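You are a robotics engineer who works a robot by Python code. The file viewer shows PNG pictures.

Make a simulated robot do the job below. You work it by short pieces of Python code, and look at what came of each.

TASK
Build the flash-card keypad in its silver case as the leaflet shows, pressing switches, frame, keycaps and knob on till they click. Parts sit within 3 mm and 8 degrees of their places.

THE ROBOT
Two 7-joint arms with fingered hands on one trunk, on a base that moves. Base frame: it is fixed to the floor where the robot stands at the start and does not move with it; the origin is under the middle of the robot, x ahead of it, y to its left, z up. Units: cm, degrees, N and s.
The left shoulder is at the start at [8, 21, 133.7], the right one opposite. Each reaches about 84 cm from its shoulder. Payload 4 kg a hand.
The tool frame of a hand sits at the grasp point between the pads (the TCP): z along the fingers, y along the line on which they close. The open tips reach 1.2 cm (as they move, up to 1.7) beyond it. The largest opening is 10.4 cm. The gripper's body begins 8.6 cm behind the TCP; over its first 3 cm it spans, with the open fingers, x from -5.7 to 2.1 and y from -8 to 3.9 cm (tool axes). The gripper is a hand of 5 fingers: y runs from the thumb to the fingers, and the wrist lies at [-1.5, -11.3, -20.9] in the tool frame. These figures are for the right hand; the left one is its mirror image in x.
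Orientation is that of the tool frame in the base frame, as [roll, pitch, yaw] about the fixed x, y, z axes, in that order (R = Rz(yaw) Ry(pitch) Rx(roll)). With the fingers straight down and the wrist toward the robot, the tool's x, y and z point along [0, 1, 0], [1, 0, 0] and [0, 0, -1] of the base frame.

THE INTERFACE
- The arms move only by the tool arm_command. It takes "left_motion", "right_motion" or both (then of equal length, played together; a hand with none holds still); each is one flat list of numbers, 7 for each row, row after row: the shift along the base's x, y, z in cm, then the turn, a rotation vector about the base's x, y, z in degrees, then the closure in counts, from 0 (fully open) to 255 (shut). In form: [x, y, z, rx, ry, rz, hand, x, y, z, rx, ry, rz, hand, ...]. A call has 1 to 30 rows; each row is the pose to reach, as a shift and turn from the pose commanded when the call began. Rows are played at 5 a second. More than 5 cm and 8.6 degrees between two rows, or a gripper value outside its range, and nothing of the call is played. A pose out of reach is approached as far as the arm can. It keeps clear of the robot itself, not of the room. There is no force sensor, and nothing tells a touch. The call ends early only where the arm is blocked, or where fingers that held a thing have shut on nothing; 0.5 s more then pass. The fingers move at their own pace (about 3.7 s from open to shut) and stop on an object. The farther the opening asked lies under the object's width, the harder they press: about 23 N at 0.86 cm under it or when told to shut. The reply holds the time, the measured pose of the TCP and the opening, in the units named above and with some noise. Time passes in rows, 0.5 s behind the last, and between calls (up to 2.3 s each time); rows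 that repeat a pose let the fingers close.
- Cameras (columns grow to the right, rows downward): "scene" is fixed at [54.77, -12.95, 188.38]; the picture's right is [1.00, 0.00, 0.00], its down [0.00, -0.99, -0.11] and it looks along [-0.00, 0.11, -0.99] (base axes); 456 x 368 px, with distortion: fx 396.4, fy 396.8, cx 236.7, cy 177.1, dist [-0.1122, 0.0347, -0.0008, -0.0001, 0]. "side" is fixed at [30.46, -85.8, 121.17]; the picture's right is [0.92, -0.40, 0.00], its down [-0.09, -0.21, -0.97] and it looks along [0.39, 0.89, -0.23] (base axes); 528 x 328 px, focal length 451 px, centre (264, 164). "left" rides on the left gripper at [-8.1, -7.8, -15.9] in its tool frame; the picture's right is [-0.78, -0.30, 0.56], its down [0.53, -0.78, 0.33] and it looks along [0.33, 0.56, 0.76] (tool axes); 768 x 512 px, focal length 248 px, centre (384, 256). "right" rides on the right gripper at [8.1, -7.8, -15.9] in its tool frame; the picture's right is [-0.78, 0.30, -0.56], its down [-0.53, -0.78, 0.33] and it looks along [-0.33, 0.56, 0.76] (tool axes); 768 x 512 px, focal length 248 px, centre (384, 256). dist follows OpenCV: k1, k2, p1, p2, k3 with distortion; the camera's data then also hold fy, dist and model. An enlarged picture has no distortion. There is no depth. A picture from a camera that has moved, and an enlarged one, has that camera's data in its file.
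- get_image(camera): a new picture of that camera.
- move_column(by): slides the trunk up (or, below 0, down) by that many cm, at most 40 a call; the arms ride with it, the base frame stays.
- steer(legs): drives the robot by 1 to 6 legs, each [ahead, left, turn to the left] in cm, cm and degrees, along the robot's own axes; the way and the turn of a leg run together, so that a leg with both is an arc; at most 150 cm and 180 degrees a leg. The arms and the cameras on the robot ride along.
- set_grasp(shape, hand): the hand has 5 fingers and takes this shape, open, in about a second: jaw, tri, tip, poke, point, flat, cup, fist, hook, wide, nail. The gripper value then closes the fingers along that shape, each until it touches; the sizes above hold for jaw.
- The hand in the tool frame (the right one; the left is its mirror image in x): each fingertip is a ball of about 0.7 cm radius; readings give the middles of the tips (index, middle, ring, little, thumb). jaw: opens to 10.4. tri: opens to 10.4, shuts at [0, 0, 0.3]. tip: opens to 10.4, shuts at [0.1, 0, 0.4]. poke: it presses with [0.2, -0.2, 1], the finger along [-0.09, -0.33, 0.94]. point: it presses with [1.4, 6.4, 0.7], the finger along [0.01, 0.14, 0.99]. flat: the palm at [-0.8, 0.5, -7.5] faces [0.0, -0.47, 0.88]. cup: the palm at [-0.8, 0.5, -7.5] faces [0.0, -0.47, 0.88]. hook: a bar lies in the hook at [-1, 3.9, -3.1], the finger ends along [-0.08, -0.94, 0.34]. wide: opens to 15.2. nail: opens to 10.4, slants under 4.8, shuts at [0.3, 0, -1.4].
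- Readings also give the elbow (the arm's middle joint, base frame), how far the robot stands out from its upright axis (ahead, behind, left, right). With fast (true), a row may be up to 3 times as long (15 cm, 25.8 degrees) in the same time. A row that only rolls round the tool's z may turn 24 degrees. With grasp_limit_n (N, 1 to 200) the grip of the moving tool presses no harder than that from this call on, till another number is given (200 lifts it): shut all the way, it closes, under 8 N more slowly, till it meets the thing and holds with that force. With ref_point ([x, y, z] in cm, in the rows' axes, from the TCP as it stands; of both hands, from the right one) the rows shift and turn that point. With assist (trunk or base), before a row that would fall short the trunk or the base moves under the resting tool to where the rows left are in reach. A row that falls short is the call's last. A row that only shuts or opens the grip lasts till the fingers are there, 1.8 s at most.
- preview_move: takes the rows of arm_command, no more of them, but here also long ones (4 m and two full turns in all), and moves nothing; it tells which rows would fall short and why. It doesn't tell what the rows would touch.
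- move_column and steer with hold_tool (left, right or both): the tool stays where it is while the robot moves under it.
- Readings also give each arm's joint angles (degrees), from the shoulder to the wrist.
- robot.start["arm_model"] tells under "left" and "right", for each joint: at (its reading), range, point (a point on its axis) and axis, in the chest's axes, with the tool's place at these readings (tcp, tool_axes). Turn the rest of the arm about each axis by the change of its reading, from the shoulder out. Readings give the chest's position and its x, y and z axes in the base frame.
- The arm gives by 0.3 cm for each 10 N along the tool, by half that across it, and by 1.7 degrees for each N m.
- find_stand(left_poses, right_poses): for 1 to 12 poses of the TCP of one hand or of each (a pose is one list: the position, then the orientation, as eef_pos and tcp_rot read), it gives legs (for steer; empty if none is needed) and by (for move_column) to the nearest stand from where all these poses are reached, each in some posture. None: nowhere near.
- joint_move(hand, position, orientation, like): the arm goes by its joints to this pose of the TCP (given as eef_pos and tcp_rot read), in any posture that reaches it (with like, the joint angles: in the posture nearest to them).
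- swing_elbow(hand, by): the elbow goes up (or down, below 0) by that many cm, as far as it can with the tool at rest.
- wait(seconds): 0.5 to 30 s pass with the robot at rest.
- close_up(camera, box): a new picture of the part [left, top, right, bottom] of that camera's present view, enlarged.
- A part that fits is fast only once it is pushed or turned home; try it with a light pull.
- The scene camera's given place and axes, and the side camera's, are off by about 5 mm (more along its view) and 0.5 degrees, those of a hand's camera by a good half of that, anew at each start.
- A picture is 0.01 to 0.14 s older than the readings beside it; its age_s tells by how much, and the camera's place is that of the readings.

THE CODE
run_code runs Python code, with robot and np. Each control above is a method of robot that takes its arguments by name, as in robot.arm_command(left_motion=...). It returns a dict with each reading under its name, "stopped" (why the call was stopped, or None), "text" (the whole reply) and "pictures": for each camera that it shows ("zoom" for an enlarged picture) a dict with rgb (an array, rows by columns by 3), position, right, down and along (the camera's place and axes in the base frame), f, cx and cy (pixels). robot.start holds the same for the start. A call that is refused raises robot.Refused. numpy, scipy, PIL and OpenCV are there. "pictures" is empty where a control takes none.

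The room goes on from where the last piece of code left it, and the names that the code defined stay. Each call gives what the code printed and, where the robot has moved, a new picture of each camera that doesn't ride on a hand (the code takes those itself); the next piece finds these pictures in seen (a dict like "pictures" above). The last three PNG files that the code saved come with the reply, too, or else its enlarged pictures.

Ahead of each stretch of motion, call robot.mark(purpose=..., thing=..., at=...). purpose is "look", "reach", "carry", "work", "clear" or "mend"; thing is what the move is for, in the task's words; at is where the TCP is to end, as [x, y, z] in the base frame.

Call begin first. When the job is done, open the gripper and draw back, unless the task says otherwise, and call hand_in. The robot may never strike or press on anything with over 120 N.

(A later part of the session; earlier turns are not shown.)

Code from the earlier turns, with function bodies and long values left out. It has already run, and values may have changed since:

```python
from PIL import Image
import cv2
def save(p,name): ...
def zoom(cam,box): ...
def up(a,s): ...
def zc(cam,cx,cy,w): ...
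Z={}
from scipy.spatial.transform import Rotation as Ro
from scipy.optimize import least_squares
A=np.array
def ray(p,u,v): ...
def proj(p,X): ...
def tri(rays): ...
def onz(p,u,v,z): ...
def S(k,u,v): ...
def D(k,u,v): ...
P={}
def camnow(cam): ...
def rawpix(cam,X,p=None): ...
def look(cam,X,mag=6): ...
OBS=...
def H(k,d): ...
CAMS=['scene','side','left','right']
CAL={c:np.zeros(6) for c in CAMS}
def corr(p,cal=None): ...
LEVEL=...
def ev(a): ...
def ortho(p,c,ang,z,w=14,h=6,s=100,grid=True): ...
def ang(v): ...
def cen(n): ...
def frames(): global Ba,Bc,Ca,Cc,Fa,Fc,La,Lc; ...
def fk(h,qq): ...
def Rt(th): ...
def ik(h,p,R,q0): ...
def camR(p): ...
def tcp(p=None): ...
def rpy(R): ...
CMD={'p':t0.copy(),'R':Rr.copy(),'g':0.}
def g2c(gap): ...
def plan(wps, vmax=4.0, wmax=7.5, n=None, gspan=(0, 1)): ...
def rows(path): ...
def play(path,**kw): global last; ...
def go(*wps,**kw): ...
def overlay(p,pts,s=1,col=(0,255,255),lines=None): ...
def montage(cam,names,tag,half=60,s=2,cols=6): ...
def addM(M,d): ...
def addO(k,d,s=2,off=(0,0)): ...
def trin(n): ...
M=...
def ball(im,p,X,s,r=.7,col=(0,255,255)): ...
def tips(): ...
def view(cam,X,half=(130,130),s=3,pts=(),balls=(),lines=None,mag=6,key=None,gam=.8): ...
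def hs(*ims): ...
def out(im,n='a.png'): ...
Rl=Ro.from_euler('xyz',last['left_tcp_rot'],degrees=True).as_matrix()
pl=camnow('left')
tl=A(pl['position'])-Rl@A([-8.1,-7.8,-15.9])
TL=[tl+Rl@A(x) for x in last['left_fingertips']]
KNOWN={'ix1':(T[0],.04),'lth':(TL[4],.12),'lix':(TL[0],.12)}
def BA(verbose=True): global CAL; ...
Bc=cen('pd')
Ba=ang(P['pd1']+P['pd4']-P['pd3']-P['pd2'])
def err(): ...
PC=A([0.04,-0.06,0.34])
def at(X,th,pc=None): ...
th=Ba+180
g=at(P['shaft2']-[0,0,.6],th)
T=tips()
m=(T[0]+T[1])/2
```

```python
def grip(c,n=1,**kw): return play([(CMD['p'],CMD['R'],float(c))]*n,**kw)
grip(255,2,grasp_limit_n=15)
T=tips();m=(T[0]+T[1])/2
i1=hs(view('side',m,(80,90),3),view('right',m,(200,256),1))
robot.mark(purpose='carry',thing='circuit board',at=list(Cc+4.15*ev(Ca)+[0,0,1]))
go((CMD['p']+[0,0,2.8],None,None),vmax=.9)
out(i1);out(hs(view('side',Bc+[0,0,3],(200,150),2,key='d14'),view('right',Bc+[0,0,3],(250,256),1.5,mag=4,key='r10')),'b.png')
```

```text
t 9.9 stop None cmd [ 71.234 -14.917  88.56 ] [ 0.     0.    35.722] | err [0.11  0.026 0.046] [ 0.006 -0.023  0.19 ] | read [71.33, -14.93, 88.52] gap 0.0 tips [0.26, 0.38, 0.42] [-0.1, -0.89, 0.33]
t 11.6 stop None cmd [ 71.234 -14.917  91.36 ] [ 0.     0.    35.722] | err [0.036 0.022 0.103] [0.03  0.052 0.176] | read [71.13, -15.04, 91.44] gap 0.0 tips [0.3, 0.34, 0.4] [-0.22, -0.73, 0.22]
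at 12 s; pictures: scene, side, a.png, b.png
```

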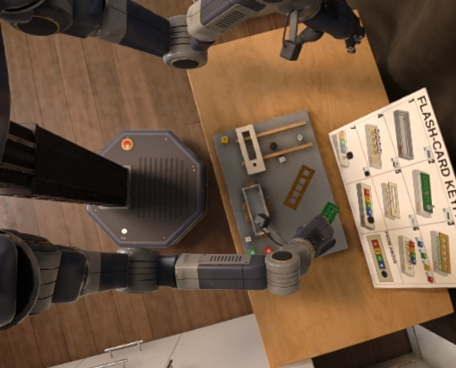

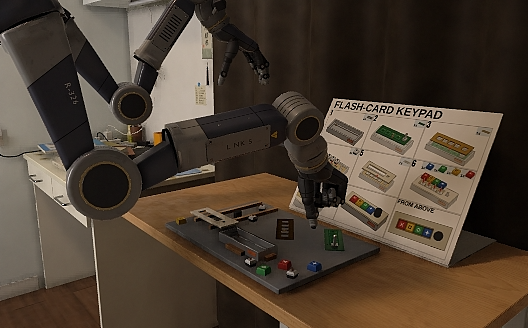

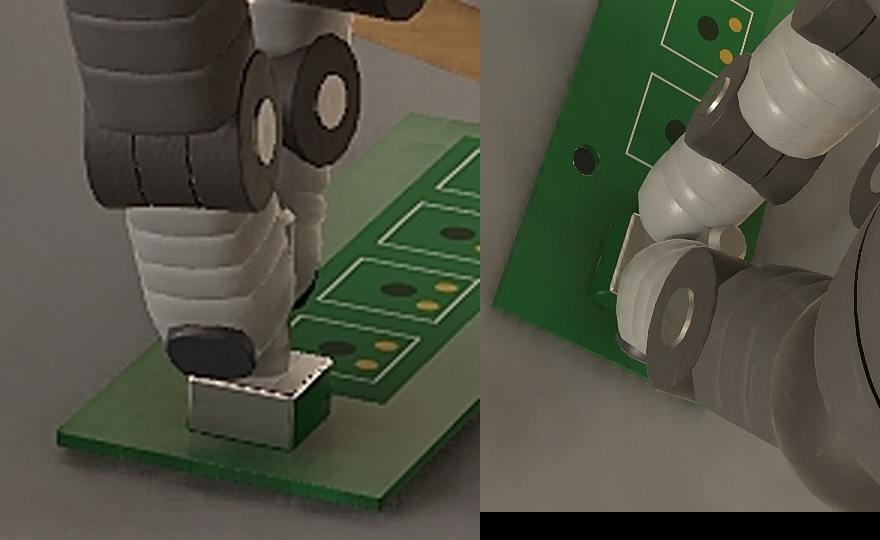

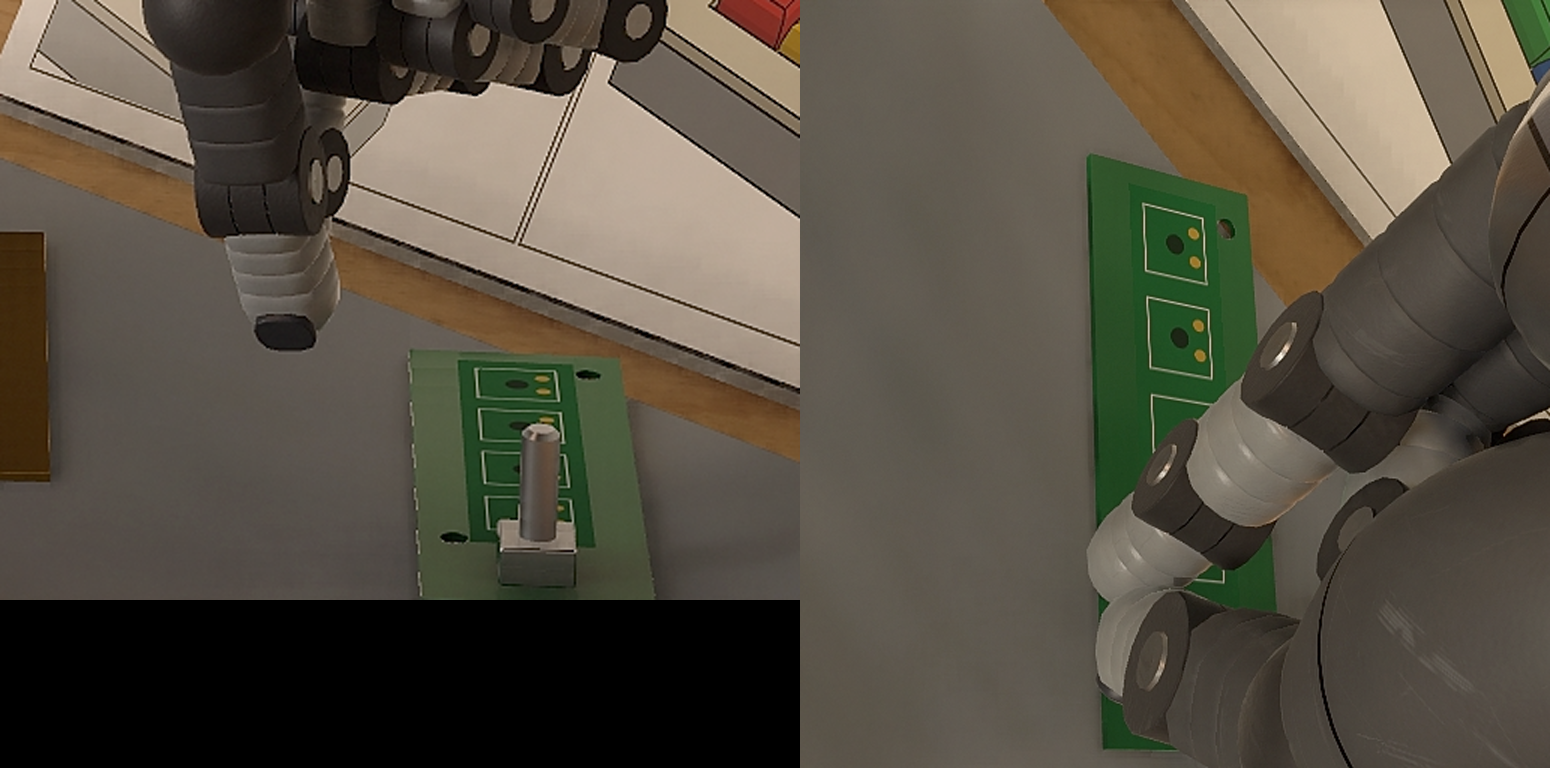

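```python
robot.mark(purpose='mend',thing='circuit board',at=[74.5,-16.5,88.6])
last=robot.set_grasp(shape='tri',hand='right');CMD['g']=0.;print(last['right_fingertips'],last['right_finger_gap'],err())
X=[76.5,-13,87]
out(hs(view('side',X,(150,150),3,key='d15'),view('right',X,(200,256),2,mag=4,key='r11')))
```

```text
[[0.85, 5.33, 0.44], [-0.88, 5.23, 0.44], [-2.5, -0.73, -5.65], [-3.66, -0.74, -6.38], [-0.09, -5.73, 0.18]] 9.52 [0.03  0.02  0.088]
at 13 s; pictures: scene, side, a.png
```

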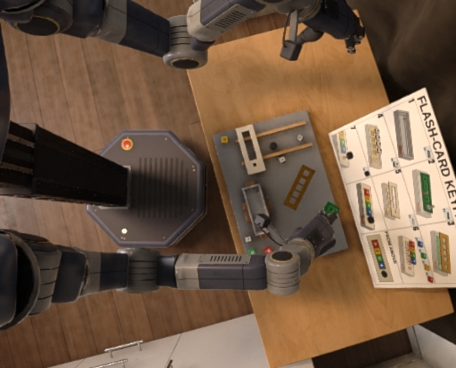

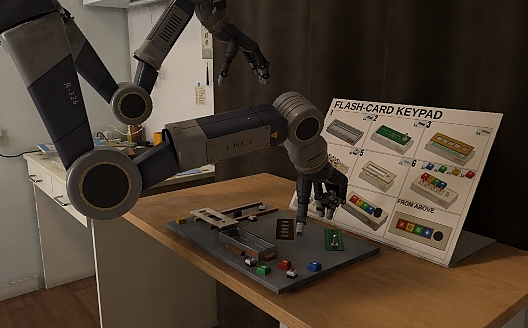

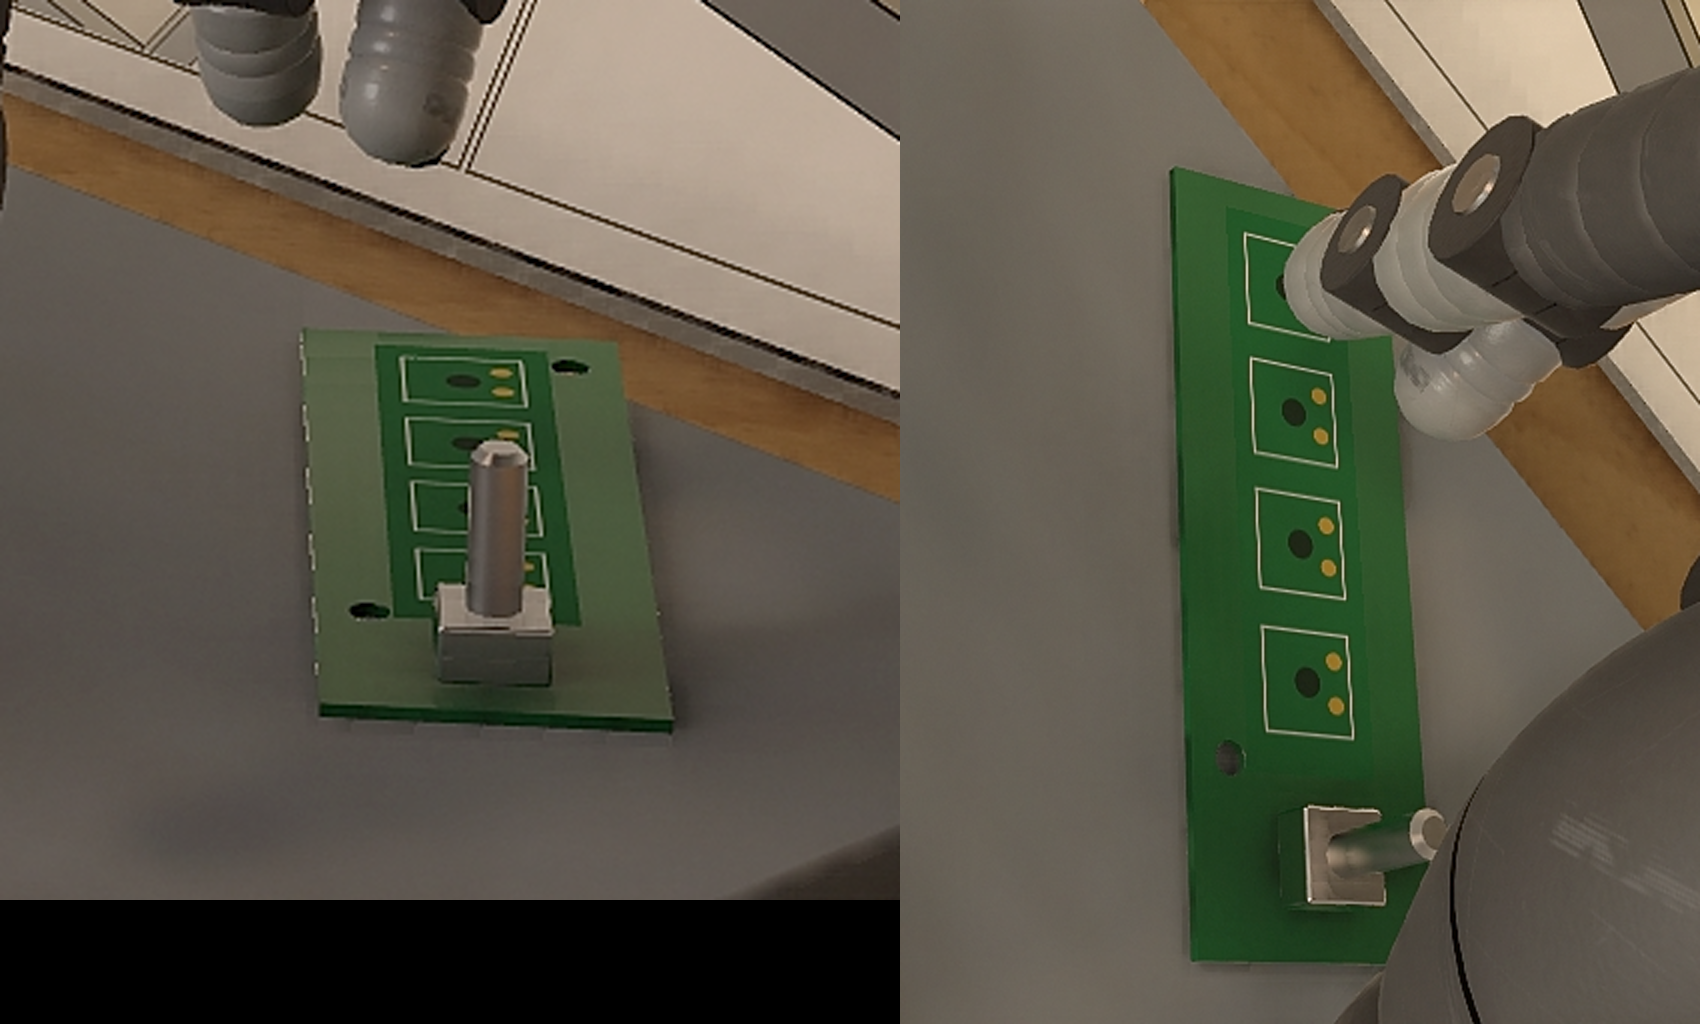

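```python
KU=[-3.905,-2.0,-0.095,1.81]
MB=dict(c1=(5.37,-1.825,0),c2=(-5.37,-1.825,0),c3=(-5.37,1.825,0),c4=(5.37,1.825,0),sh=(4.15,0,2.45),**{'k%d'%i:(KU[i],0,.02) for i in range(4)})
def Rz(a): return Ro.from_euler('z',a,degrees=True).as_matrix()
def fit(model,obs,c0,a0,flat=False,z=None,quiet=False):
    # obs: list of (key, scale, xoffset, {name:(u,v)})
    O=[(corr(Z[k]),A(model[n],float),A([(u-off)/s,v/s]),1. if Z[k]['cam'] in('side','scene') else 1.5) for k,s,off,d in obs for n,(u,v) in d.items()]
    def mk(x): return x[:3],Ro.from_euler('xyz',x[3:],degrees=True).as_matrix()
    def f(x):
        c,R=mk(x);r=np.concatenate([(proj(q,c+R@m)-uv)/s for q,m,uv,s in O])
        return np.r_[r,x[3:5]/(.001 if flat else 10),[] if z is None else [(x[2]-z)/.005]]
    s=least_squares(f,np.r_[c0,0,0,a0]);sd=np.sqrt(np.diag(np.linalg.inv(s.jac.T@s.jac)))
    if not quiet: print('fit',s.x,'sd',sd,'res',np.round(s.fun[:2*len(O)],1))
    return mk(s.x)
Bc,BR=fit(MB,[('d15',3,0,dict(c1=(320,704),c2=(301,328),c3=(616,342),c4=(675,720),sh=(500,447))),('r11',2,900,dict(c2=(1176,168),c1=(1197,960),k1=(1293,412),k2=(1300,544),k3=(1307,682),sh=(1434,832)))],[76.5,-13,86.4],-110)
Ba=ang(BR[:,0]);sh=Bc+BR@A(MB['sh']);print(sh,Ba)
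th=Ba+180;g=at([sh[0],sh[1],88.876-.6],th,[0,0,.36])
go((g+[0,0,1.9],th,g2c(2.4)),(g,th,g2c(2.4)),vmax=1.0,n=13)
def tips3():
    t,R=tcp();return [t+R@A(last['right_fingertips'][i]) for i in (0,1,4)]
print(last['right_fingertips']);T=tips3();m=(T[0]+T[1])/4+T[2]/2;print(m)
out(hs(view('side',m,(80,90),4,balls=T),view('right',m,(200,256),1.5,balls=T,pts=[sh,m])))
```

```text
fit [  76.529  -13.575   86.485    0.003    0.042 -119.777] sd [0.017 0.015 0.017 0.426 0.16  0.147] res [ 0.5 -0.4  0.5  0.1  0.2 -0.2 -0.2 -0.2  0.5 -0.  -0.9 -0.6 -0.4  0.1 -0.  -0.1 -0.1 -0.1 -0.2  0.1 -0.4  0.8]
[ 74.467 -17.178  88.932] -119.77681799178534
t 15.7 stop None cmd [ 74.437 -17.199  88.548] [ 0.     0.    60.223] | err [0.027 0.041 0.048] [ 0.171 -0.146  0.029] | read [74.39, -17.32, 88.48] gap 2.3 tips [0.92, 1.83, 0.39] [0.08, -1.98, 0.29]
[[0.92, 1.83, 0.39], [-0.83, 1.94, 0.5], [-2.46, -0.73, -5.57], [-3.66, -0.85, -6.13], [0.08, -1.98, 0.29]]
[ 74.385 -17.169  88.229]
at 16 s; pictures: scene, side, a.png
```

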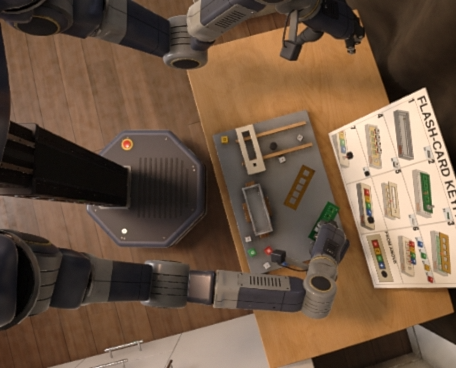

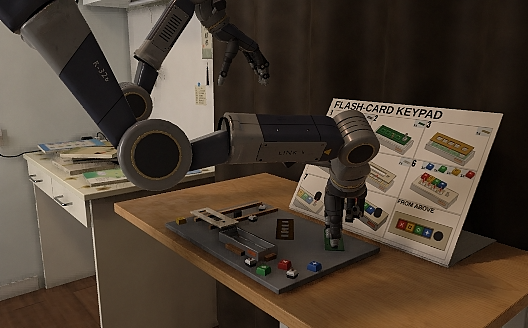

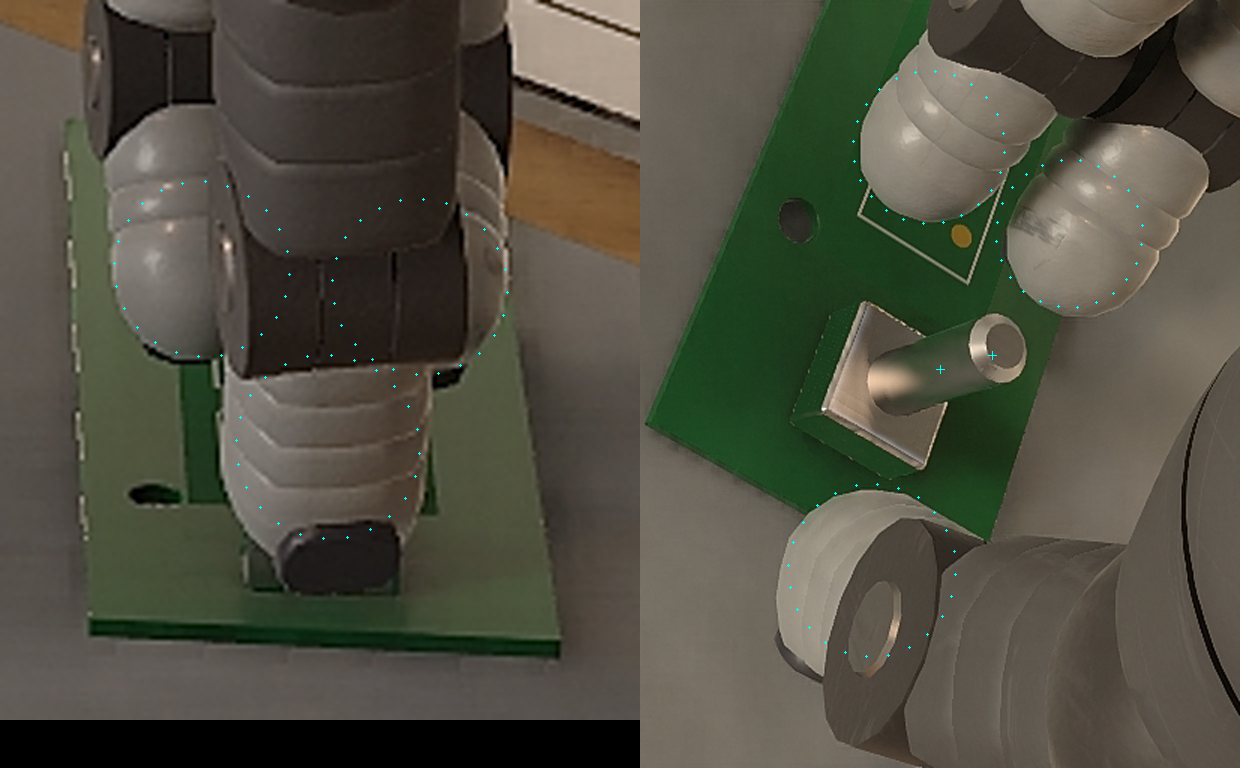

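```python
go((CMD['p']-.18*ev(th),None,g2c(1.3)),n=2,grasp_limit_n=7)
grip(255,3)
print(last['right_fingertips']);T=tips3();m=(T[0]+T[1])/4+T[2]/2;print(m)
out(hs(view('side',m,(80,100),4),view('right',m,(200,256),1.5,pts=[sh])))
```

```text
t 17.1 stop None cmd [ 74.348 -17.355  88.548] [ 0.     0.    60.223] | err [0.003 0.134 0.053] [ 0.024 -0.185 -0.093] | read [74.28, -17.24, 88.34] gap 1.55 tips [0.89, 1.36, 0.36] [0.05, -1.29, 0.15]
t 19.0 stop None cmd [ 74.348 -17.355  88.548] [ 0.     0.    60.223] | err [0.002 0.132 0.052] [ 0.033 -0.181 -0.09 ] | read [74.28, -17.23, 88.34] gap 0.0 tips [0.82, 0.35, 0.34] [-0.06, -0.16, 0.1]
[[0.82, 0.35, 0.34], [-0.87, 0.34, 0.19], [-2.5, -0.66, -6.28], [-3.58, -0.78, -6.82], [-0.06, -0.16, 0.1]]
[ 74.433 -17.163  88.417]
at 19 s; pictures: scene, side, a.png
```

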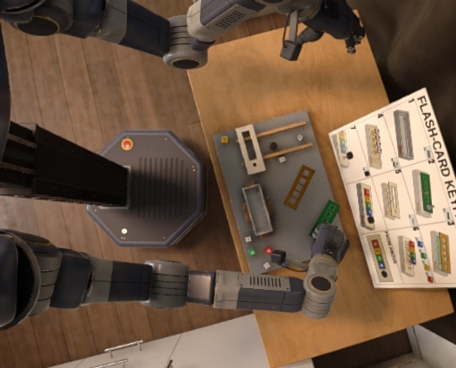

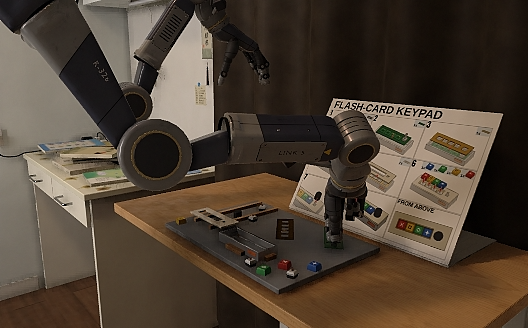

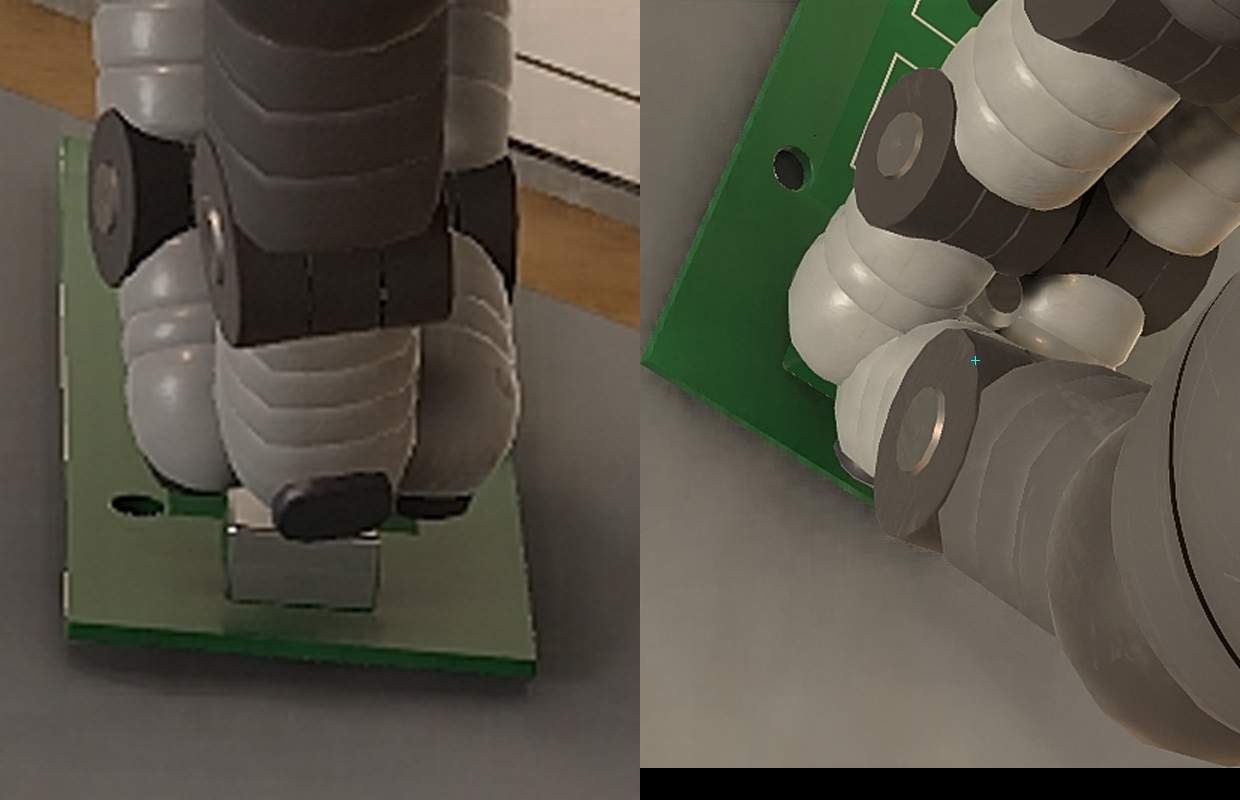

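```python
robot.mark(purpose='carry',thing='circuit board',at=list(Cc+4.15*ev(Ca)+[0,0,1]))
go((CMD['p']+[0,0,1.0],None,None),n=3)
X=Bc+[0,0,1]
out(hs(view('side',X,(130,130),3,key='d16'),view('right',X,(220,256),2,mag=4,key='r12')))
```

```text
t 20.1 stop None cmd [ 74.348 -17.355  89.548] [ 0.     0.    60.223] | err [0.102 0.038 0.069] [ 0.103 -0.132 -0.041] | read [74.35, -17.5, 89.39] gap 0.0 tips [0.82, 0.35, 0.34] [0.13, -0.2, 0.15]
at 20 s; pictures: scene, side, a.png
```

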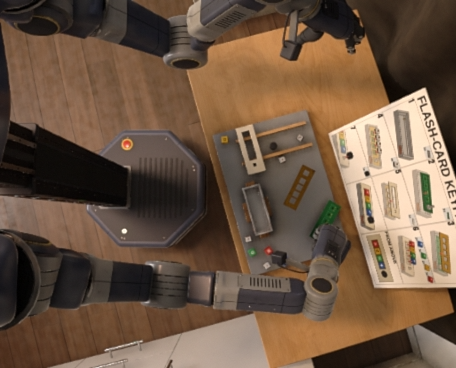

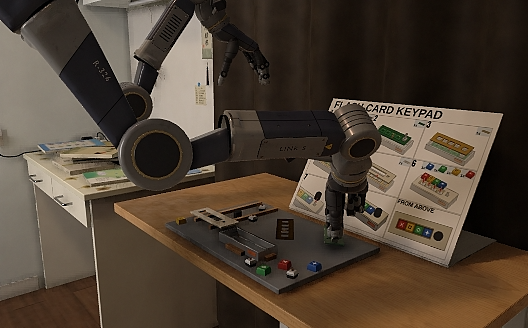

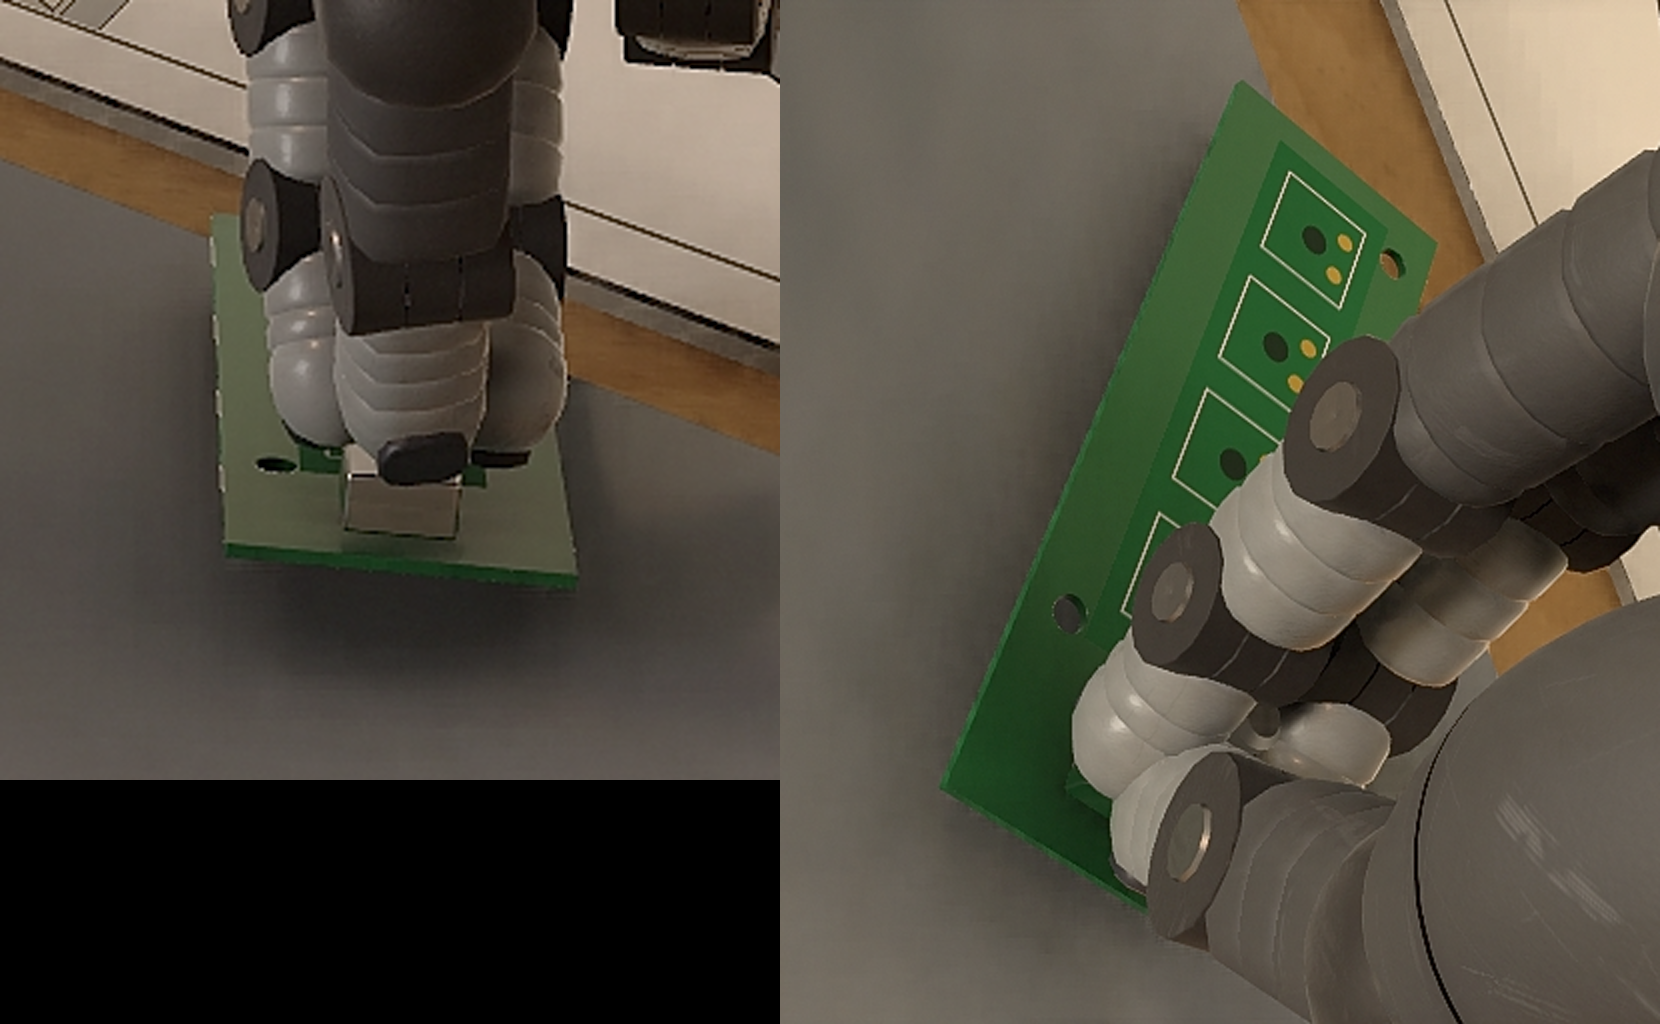

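```python
MB.update(h1=(-4.49,1.26,0),h2=(2.92,-1.25,0))
Bc,BR=fit(MB,[('d16',3,0,dict(c1=(227,542),c2=(209,213),c4=(579,576))),('r12',2,780,dict(c2=(1243,80),c1=(948,785),c3=(1438,243),k0=(1314,240),k1=(1275,347),k2=(1233,464)))],Bc+[0,0,1],Ba)
def inhand(c,R):
    t,Rh=tcp();return Rh.T@(c-t),Rh.T@R
HB=inhand(Bc,BR);print(HB[0],HB[0]+HB[1]@A(MB['sh']),Ro.from_matrix(HB[1]).as_euler('xyz',degrees=True))
```

```text
fit [  76.782  -13.092   87.383   -2.632   -1.724 -120.006] sd [0.023 0.022 0.026 0.55  0.18  0.145] res [ 0.9  0.1  1.6 -1.3  0.5 -0.7 -0.8  0.2 -1.2 -0.5 -1.  -0.1 -0.2 -0.1 -0.3 -0.  -0.5  0. ]
[0.072 4.829 2.225] [-0.021  0.75  -0.339] [177.499   1.621 -89.808]
at 20 s; pictures: none, as the robot has not moved
```

```python
def handfor(c,R,Hh,e=None):
    Rh=R@Hh[1].T;return A(c)-Rh@Hh[0]-(err() if e is None else e),Rh
p1,R1=handfor([Cc[0],Cc[1],88.8],Rz(Ca),HB)
mid=(Ro.from_rotvec(Ro.from_matrix(R1@CMD['R'].T).as_rotvec()*.2)).as_matrix()@CMD['R']
path=plan([(CMD['p']+[-2,0.4,2.3],mid,None),(p1+[.5,0,1.0],R1,None),(p1,R1,None)],vmax=1.6,wmax=5)
print(robot.preview_move(right_motion=rows(path))['text'][:200]);play(path)
def caselines(z=None,a=5.85,b=1.9):
    z=Cc[2] if z is None else z;c=[A([Cc[0],Cc[1],z])+i*a*ev(Ca)+j*b*ev(Ca+90) for i,j in((1,1),(1,-1),(-1,-1),(-1,1))];return [(c[i],c[(i+1)%4]) for i in range(4)]
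CP=[P['ca%d'%i] for i in (1,2,3,4)]
out(view('side',Cc,(200,130),3.5,key='d17',pts=CP));out(view('right',Cc+[.2,-1,0],(220,256),2.5,mag=3.6,key='r13',pts=CP),'b.png')
```

```text
every row is in reach
right fingertips at the last pose, as now bent (base frame): [[59.7, -15.0, 90.4], [61.3, -14.5, 90.5], [62.8, -15.1, 97.2], [64.0, -14.9, 97.9], [60.5, -15.3, 90.5]]
t 23.2 stop None cmd [ 60.569 -14.991  90.82 ] [ -1.612   2.507 106.225] | err [-0.105  0.176  0.133] [-0.044 -0.117  0.036] | read [60.53, -15.03, 90.89] gap 0.0 tips [0.85, 0.42, 0.38] [0.19, -0.4, 0.05]
at 23 s; pictures: scene, side, a.png, b.png
```

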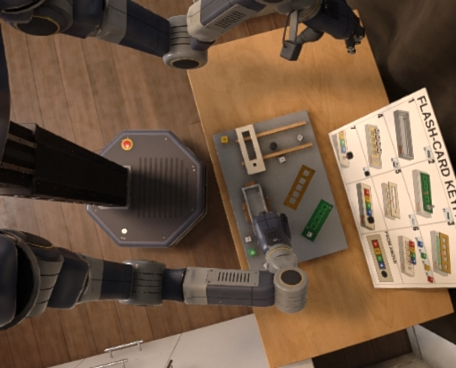

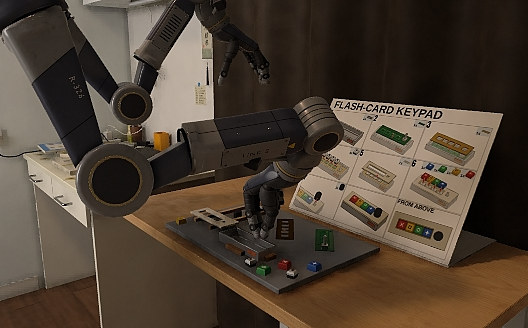

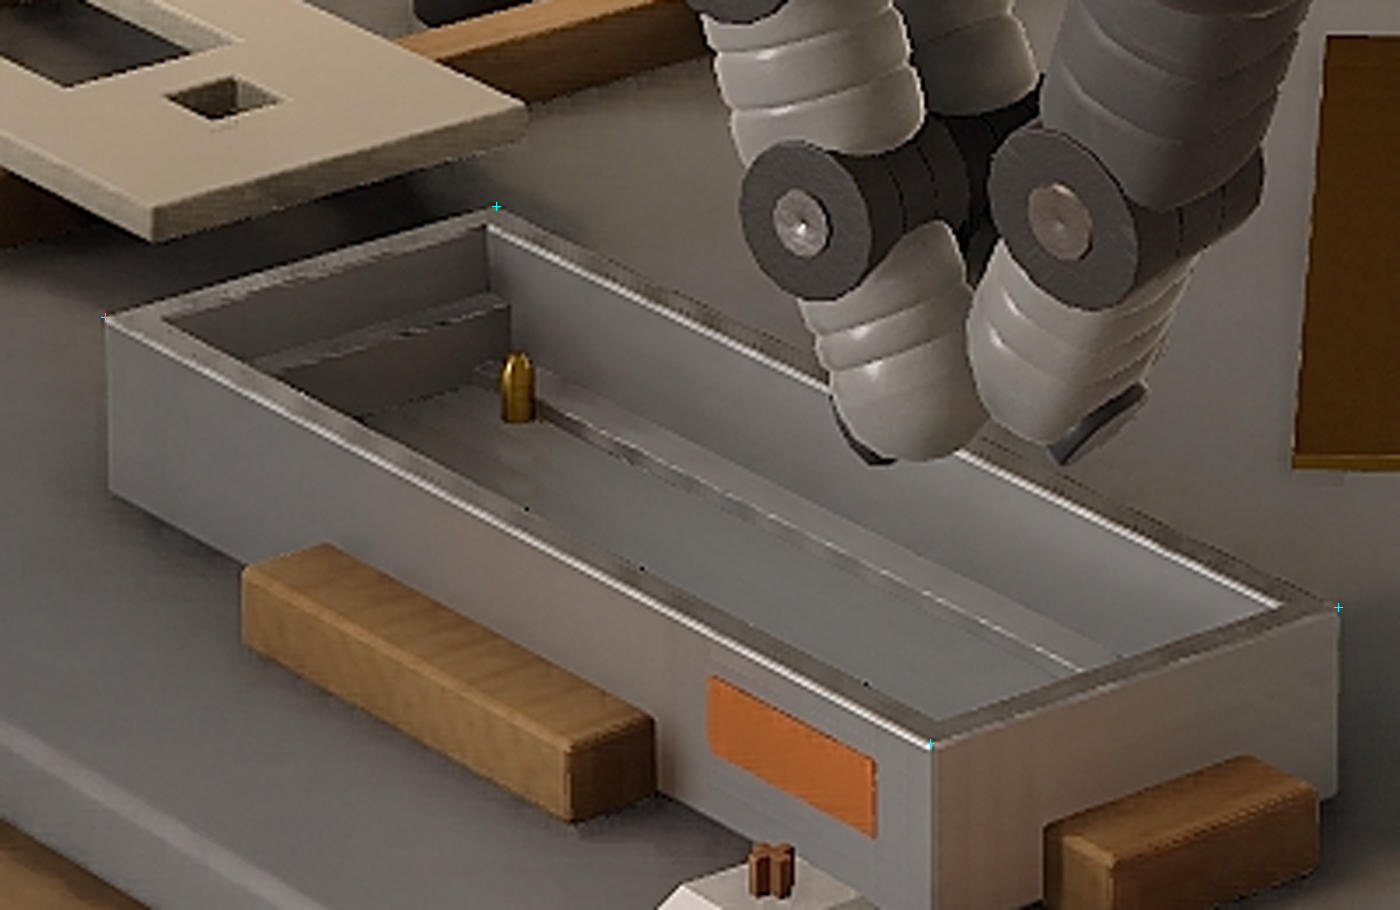

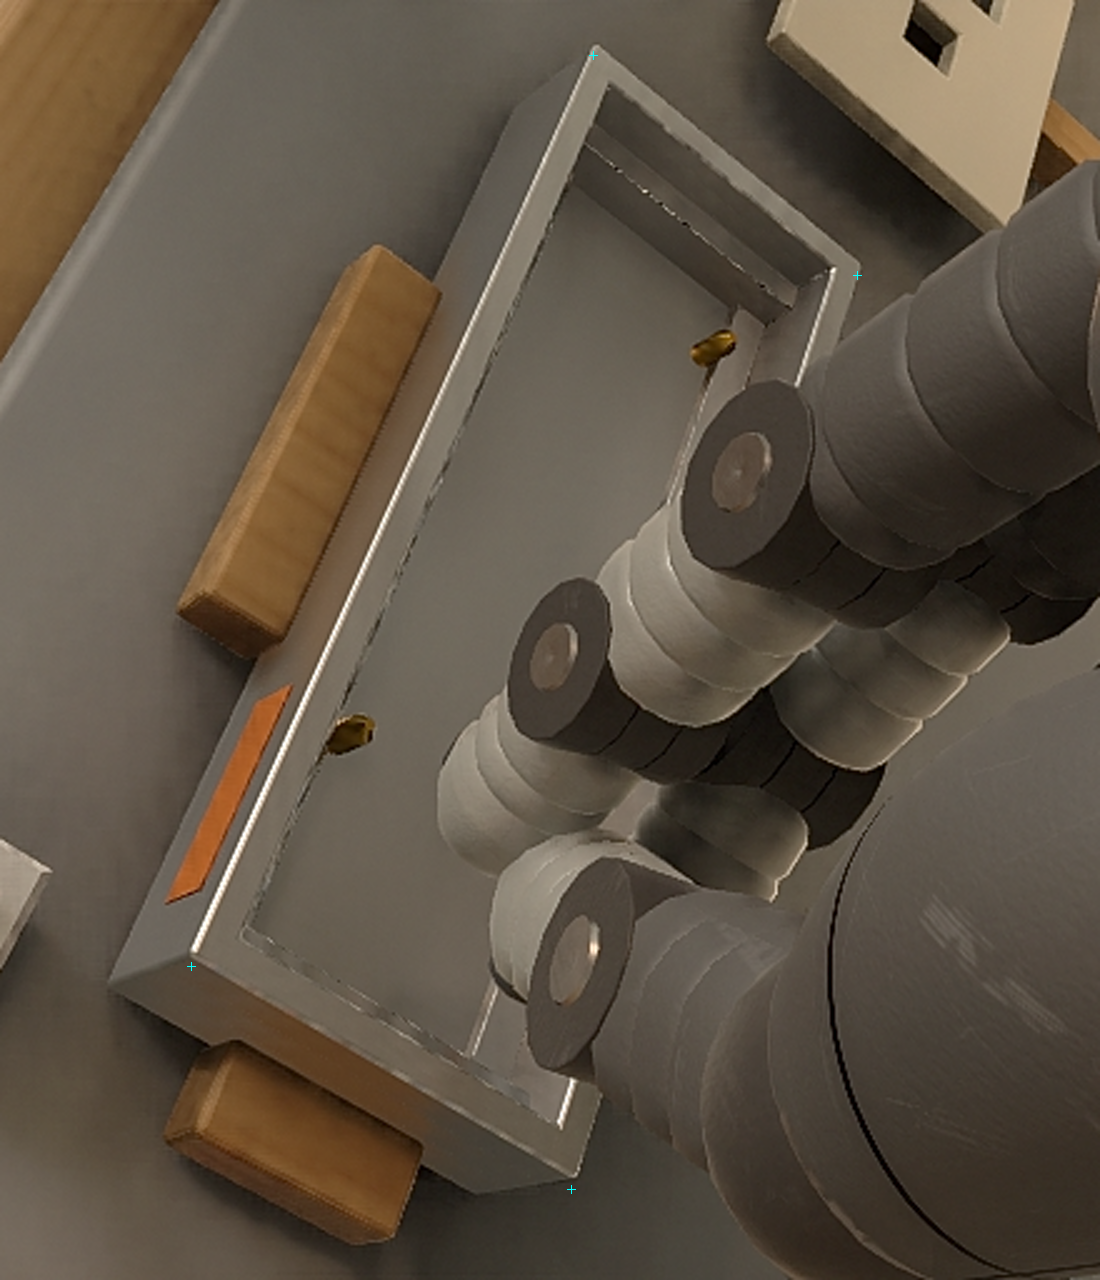

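```python
addO('r13',dict(ca1=(597,45),ca2=(860,266),ca3=(579,1177),ca4=(192,953),fr4=(773,33),pin=(731,338)),2.5)
im,M=montage('right',['swA','swC','grn','red','yel','fr1'],'h2');out(im,'b.png')
X=[75.5,-14.5,86.5]
out(hs(view('side',X,(130,130),3,key='d18'),view('scene',X,(140,140),3,key='s9')))
```

```text
at 23 s; pictures: b.png, a.png
```

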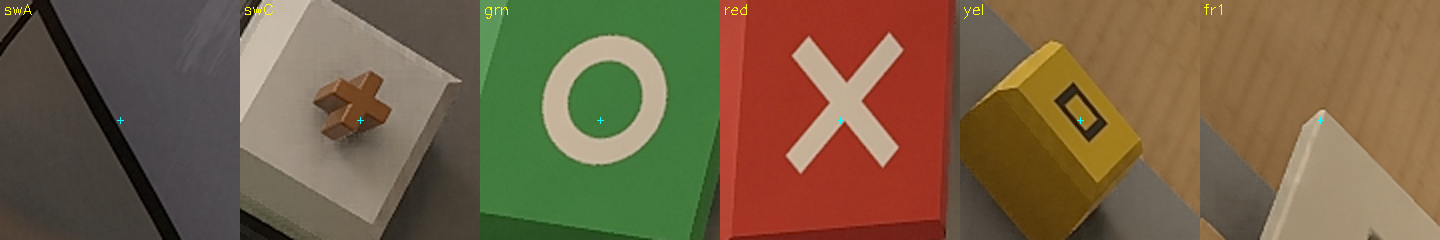

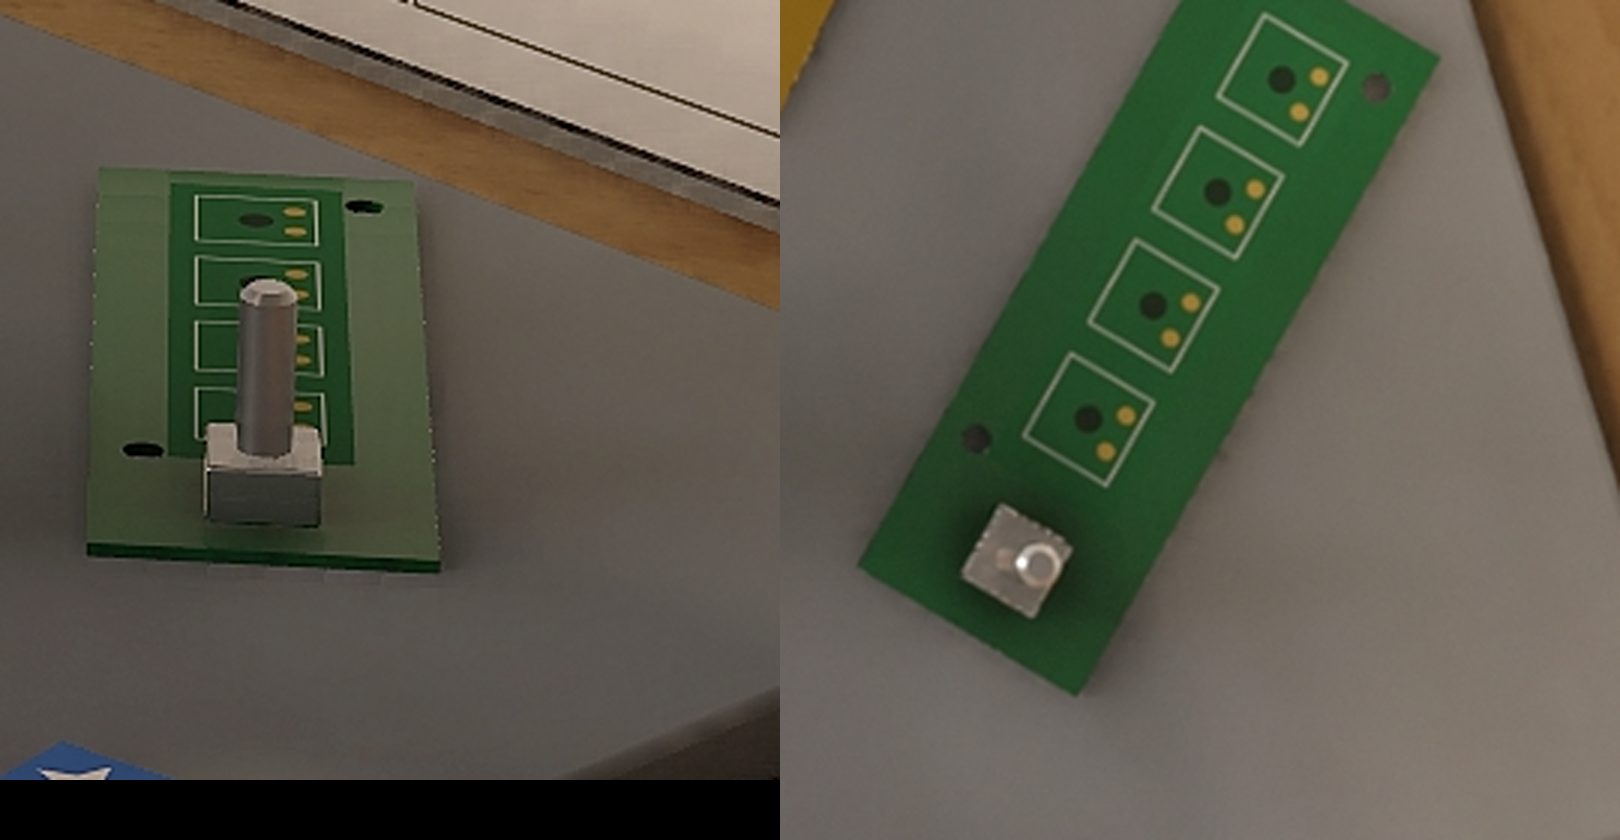

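```python
addM(M,dict(swC=(361,101),grn=(604,100),red=(846,102),yel=(1080,112),fr1=(1323,108)))
for k in Z:
    if k.startswith('h2'): Z[k]['sig']=3.
BA(False);frames()
Bc,BR=fit(MB,[('d18',3,0,dict(c1=(86,543),c2=(99,167),c3=(415,182),c4=(442,561),sh=(268,286))),('s9',3,780,dict(c1=(859,566),c4=(1079,695),c3=(1440,57),k0=(1281,79),k1=(1217,192),k2=(1153,306),k3=(1088,419),sh=(1040,565)))],[76,-13,86.4],-120,flat=True)
Ba=ang(BR[:,0]);th=Ba+90;g=Bc+.8*ev(Ba);print(g,th)
robot.mark(purpose='mend',thing='circuit board',at=[g[0],g[1],85.9])
last=robot.set_grasp(shape='nail',hand='right');CMD['g']=0.;print(last['right_fingertips'],last['right_finger_gap'],err())
path=plan([([66,-14.5,93],55,g2c(7)),([g[0],g[1],92],th,g2c(4.6)),([g[0],g[1],88.3],th,g2c(4.6))],vmax=2.5,wmax=8)
print(len(path),robot.preview_move(right_motion=rows(path))['text'][:200]);play(path);print(last['right_fingertips'],last['right_joint angles'])
T=tips();m=(T[0]+T[1])/2
out(hs(view('side',m,(150,150),3,balls=T,key='d19'),view('right',m,(220,256),2,mag=4.5,balls=T,key='r14')))
```

```text
rms 0.4639708455874272
{'scene': array([-0.373, -0.164, -0.278, -0.148, -0.24 ,  0.052]), 'side': array([-0.649, -0.404,  0.274, -0.003,  0.261, -0.02 ]), 'left': array([-0.301,  0.143,  0.26 , -0.044, -0.034,  0.498]), 'right': array([-0.256, -0.086, -0.473, -0.478,  0.219, -0.199])}
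sd pt [0.028 0.03  0.056] {'ix1': array([-0.019, -0.013, -0.018]), 'lth': array([ 0.217, -0.033,  0.048]), 'lix': array([ 0.225, -0.046,  0.085])}
case [ 59.255 -10.241  88.092] -74.08188965132311 
pcb [ 73.787 -17.681  86.432] -142.14113377262245 
plate [70.155 -4.453 86.458] 63.182527101768954 
frame [57.471  5.245 87.682] -74.19499990781271
fit [  74.726  -12.963   86.456    0.       0.    -120.539] sd [0.013 0.014 0.017 0.001 0.001 0.131] res [ 0.5 -0.2 -0.1  0.2 -0.7  0.  -0.6 -0.2  0.6  0.3 -0.5  0.  -0.7  0.5  0.1  0.1  0.4  0.2  0.4  0.   0.2 -0.3  0.3 -0.2 -0.1 -0.1]
[ 74.319 -13.652  86.456] -30.53911578234569
[[0.28, 5.66, 0.35], [-0.99, -0.54, -4.42], [-2.55, -0.73, -5.51], [-3.68, -0.72, -6.39], [0.11, -5.71, 0.2]] 9.06 [-0.094  0.17   0.08 ]
21 every row is in reach
right fingertips at the last pose, as now bent (base frame): [[79.3, -16.7, 88.0], [73.5, -14.3, 92.9], [72.4, -15.5, 93.8], [71.8, -16.6, 94.5], [69.1, -10.7, 88.1]]
t 29.0 stop None cmd [ 74.319 -13.652  88.3  ] [  0.      0.    -30.539] | err [-0.197 -0.026  0.152] [0.225 0.158 0.4  ] | read [74.26, -13.74, 88.27] gap 4.57 tips [0.09, 2.99, -1.38] [0.13, -3.14, -1.46]
[[0.09, 2.99, -1.38], [-0.82, -0.26, -4.73], [-2.54, -0.73, -5.5], [-3.74, -0.87, -6.12], [0.13, -3.14, -1.46]] [-7.6, 28.4, -13.7, 64.4, -23.0, -69.3, 55.2]
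at 29 s; pictures: scene, side, a.png
```

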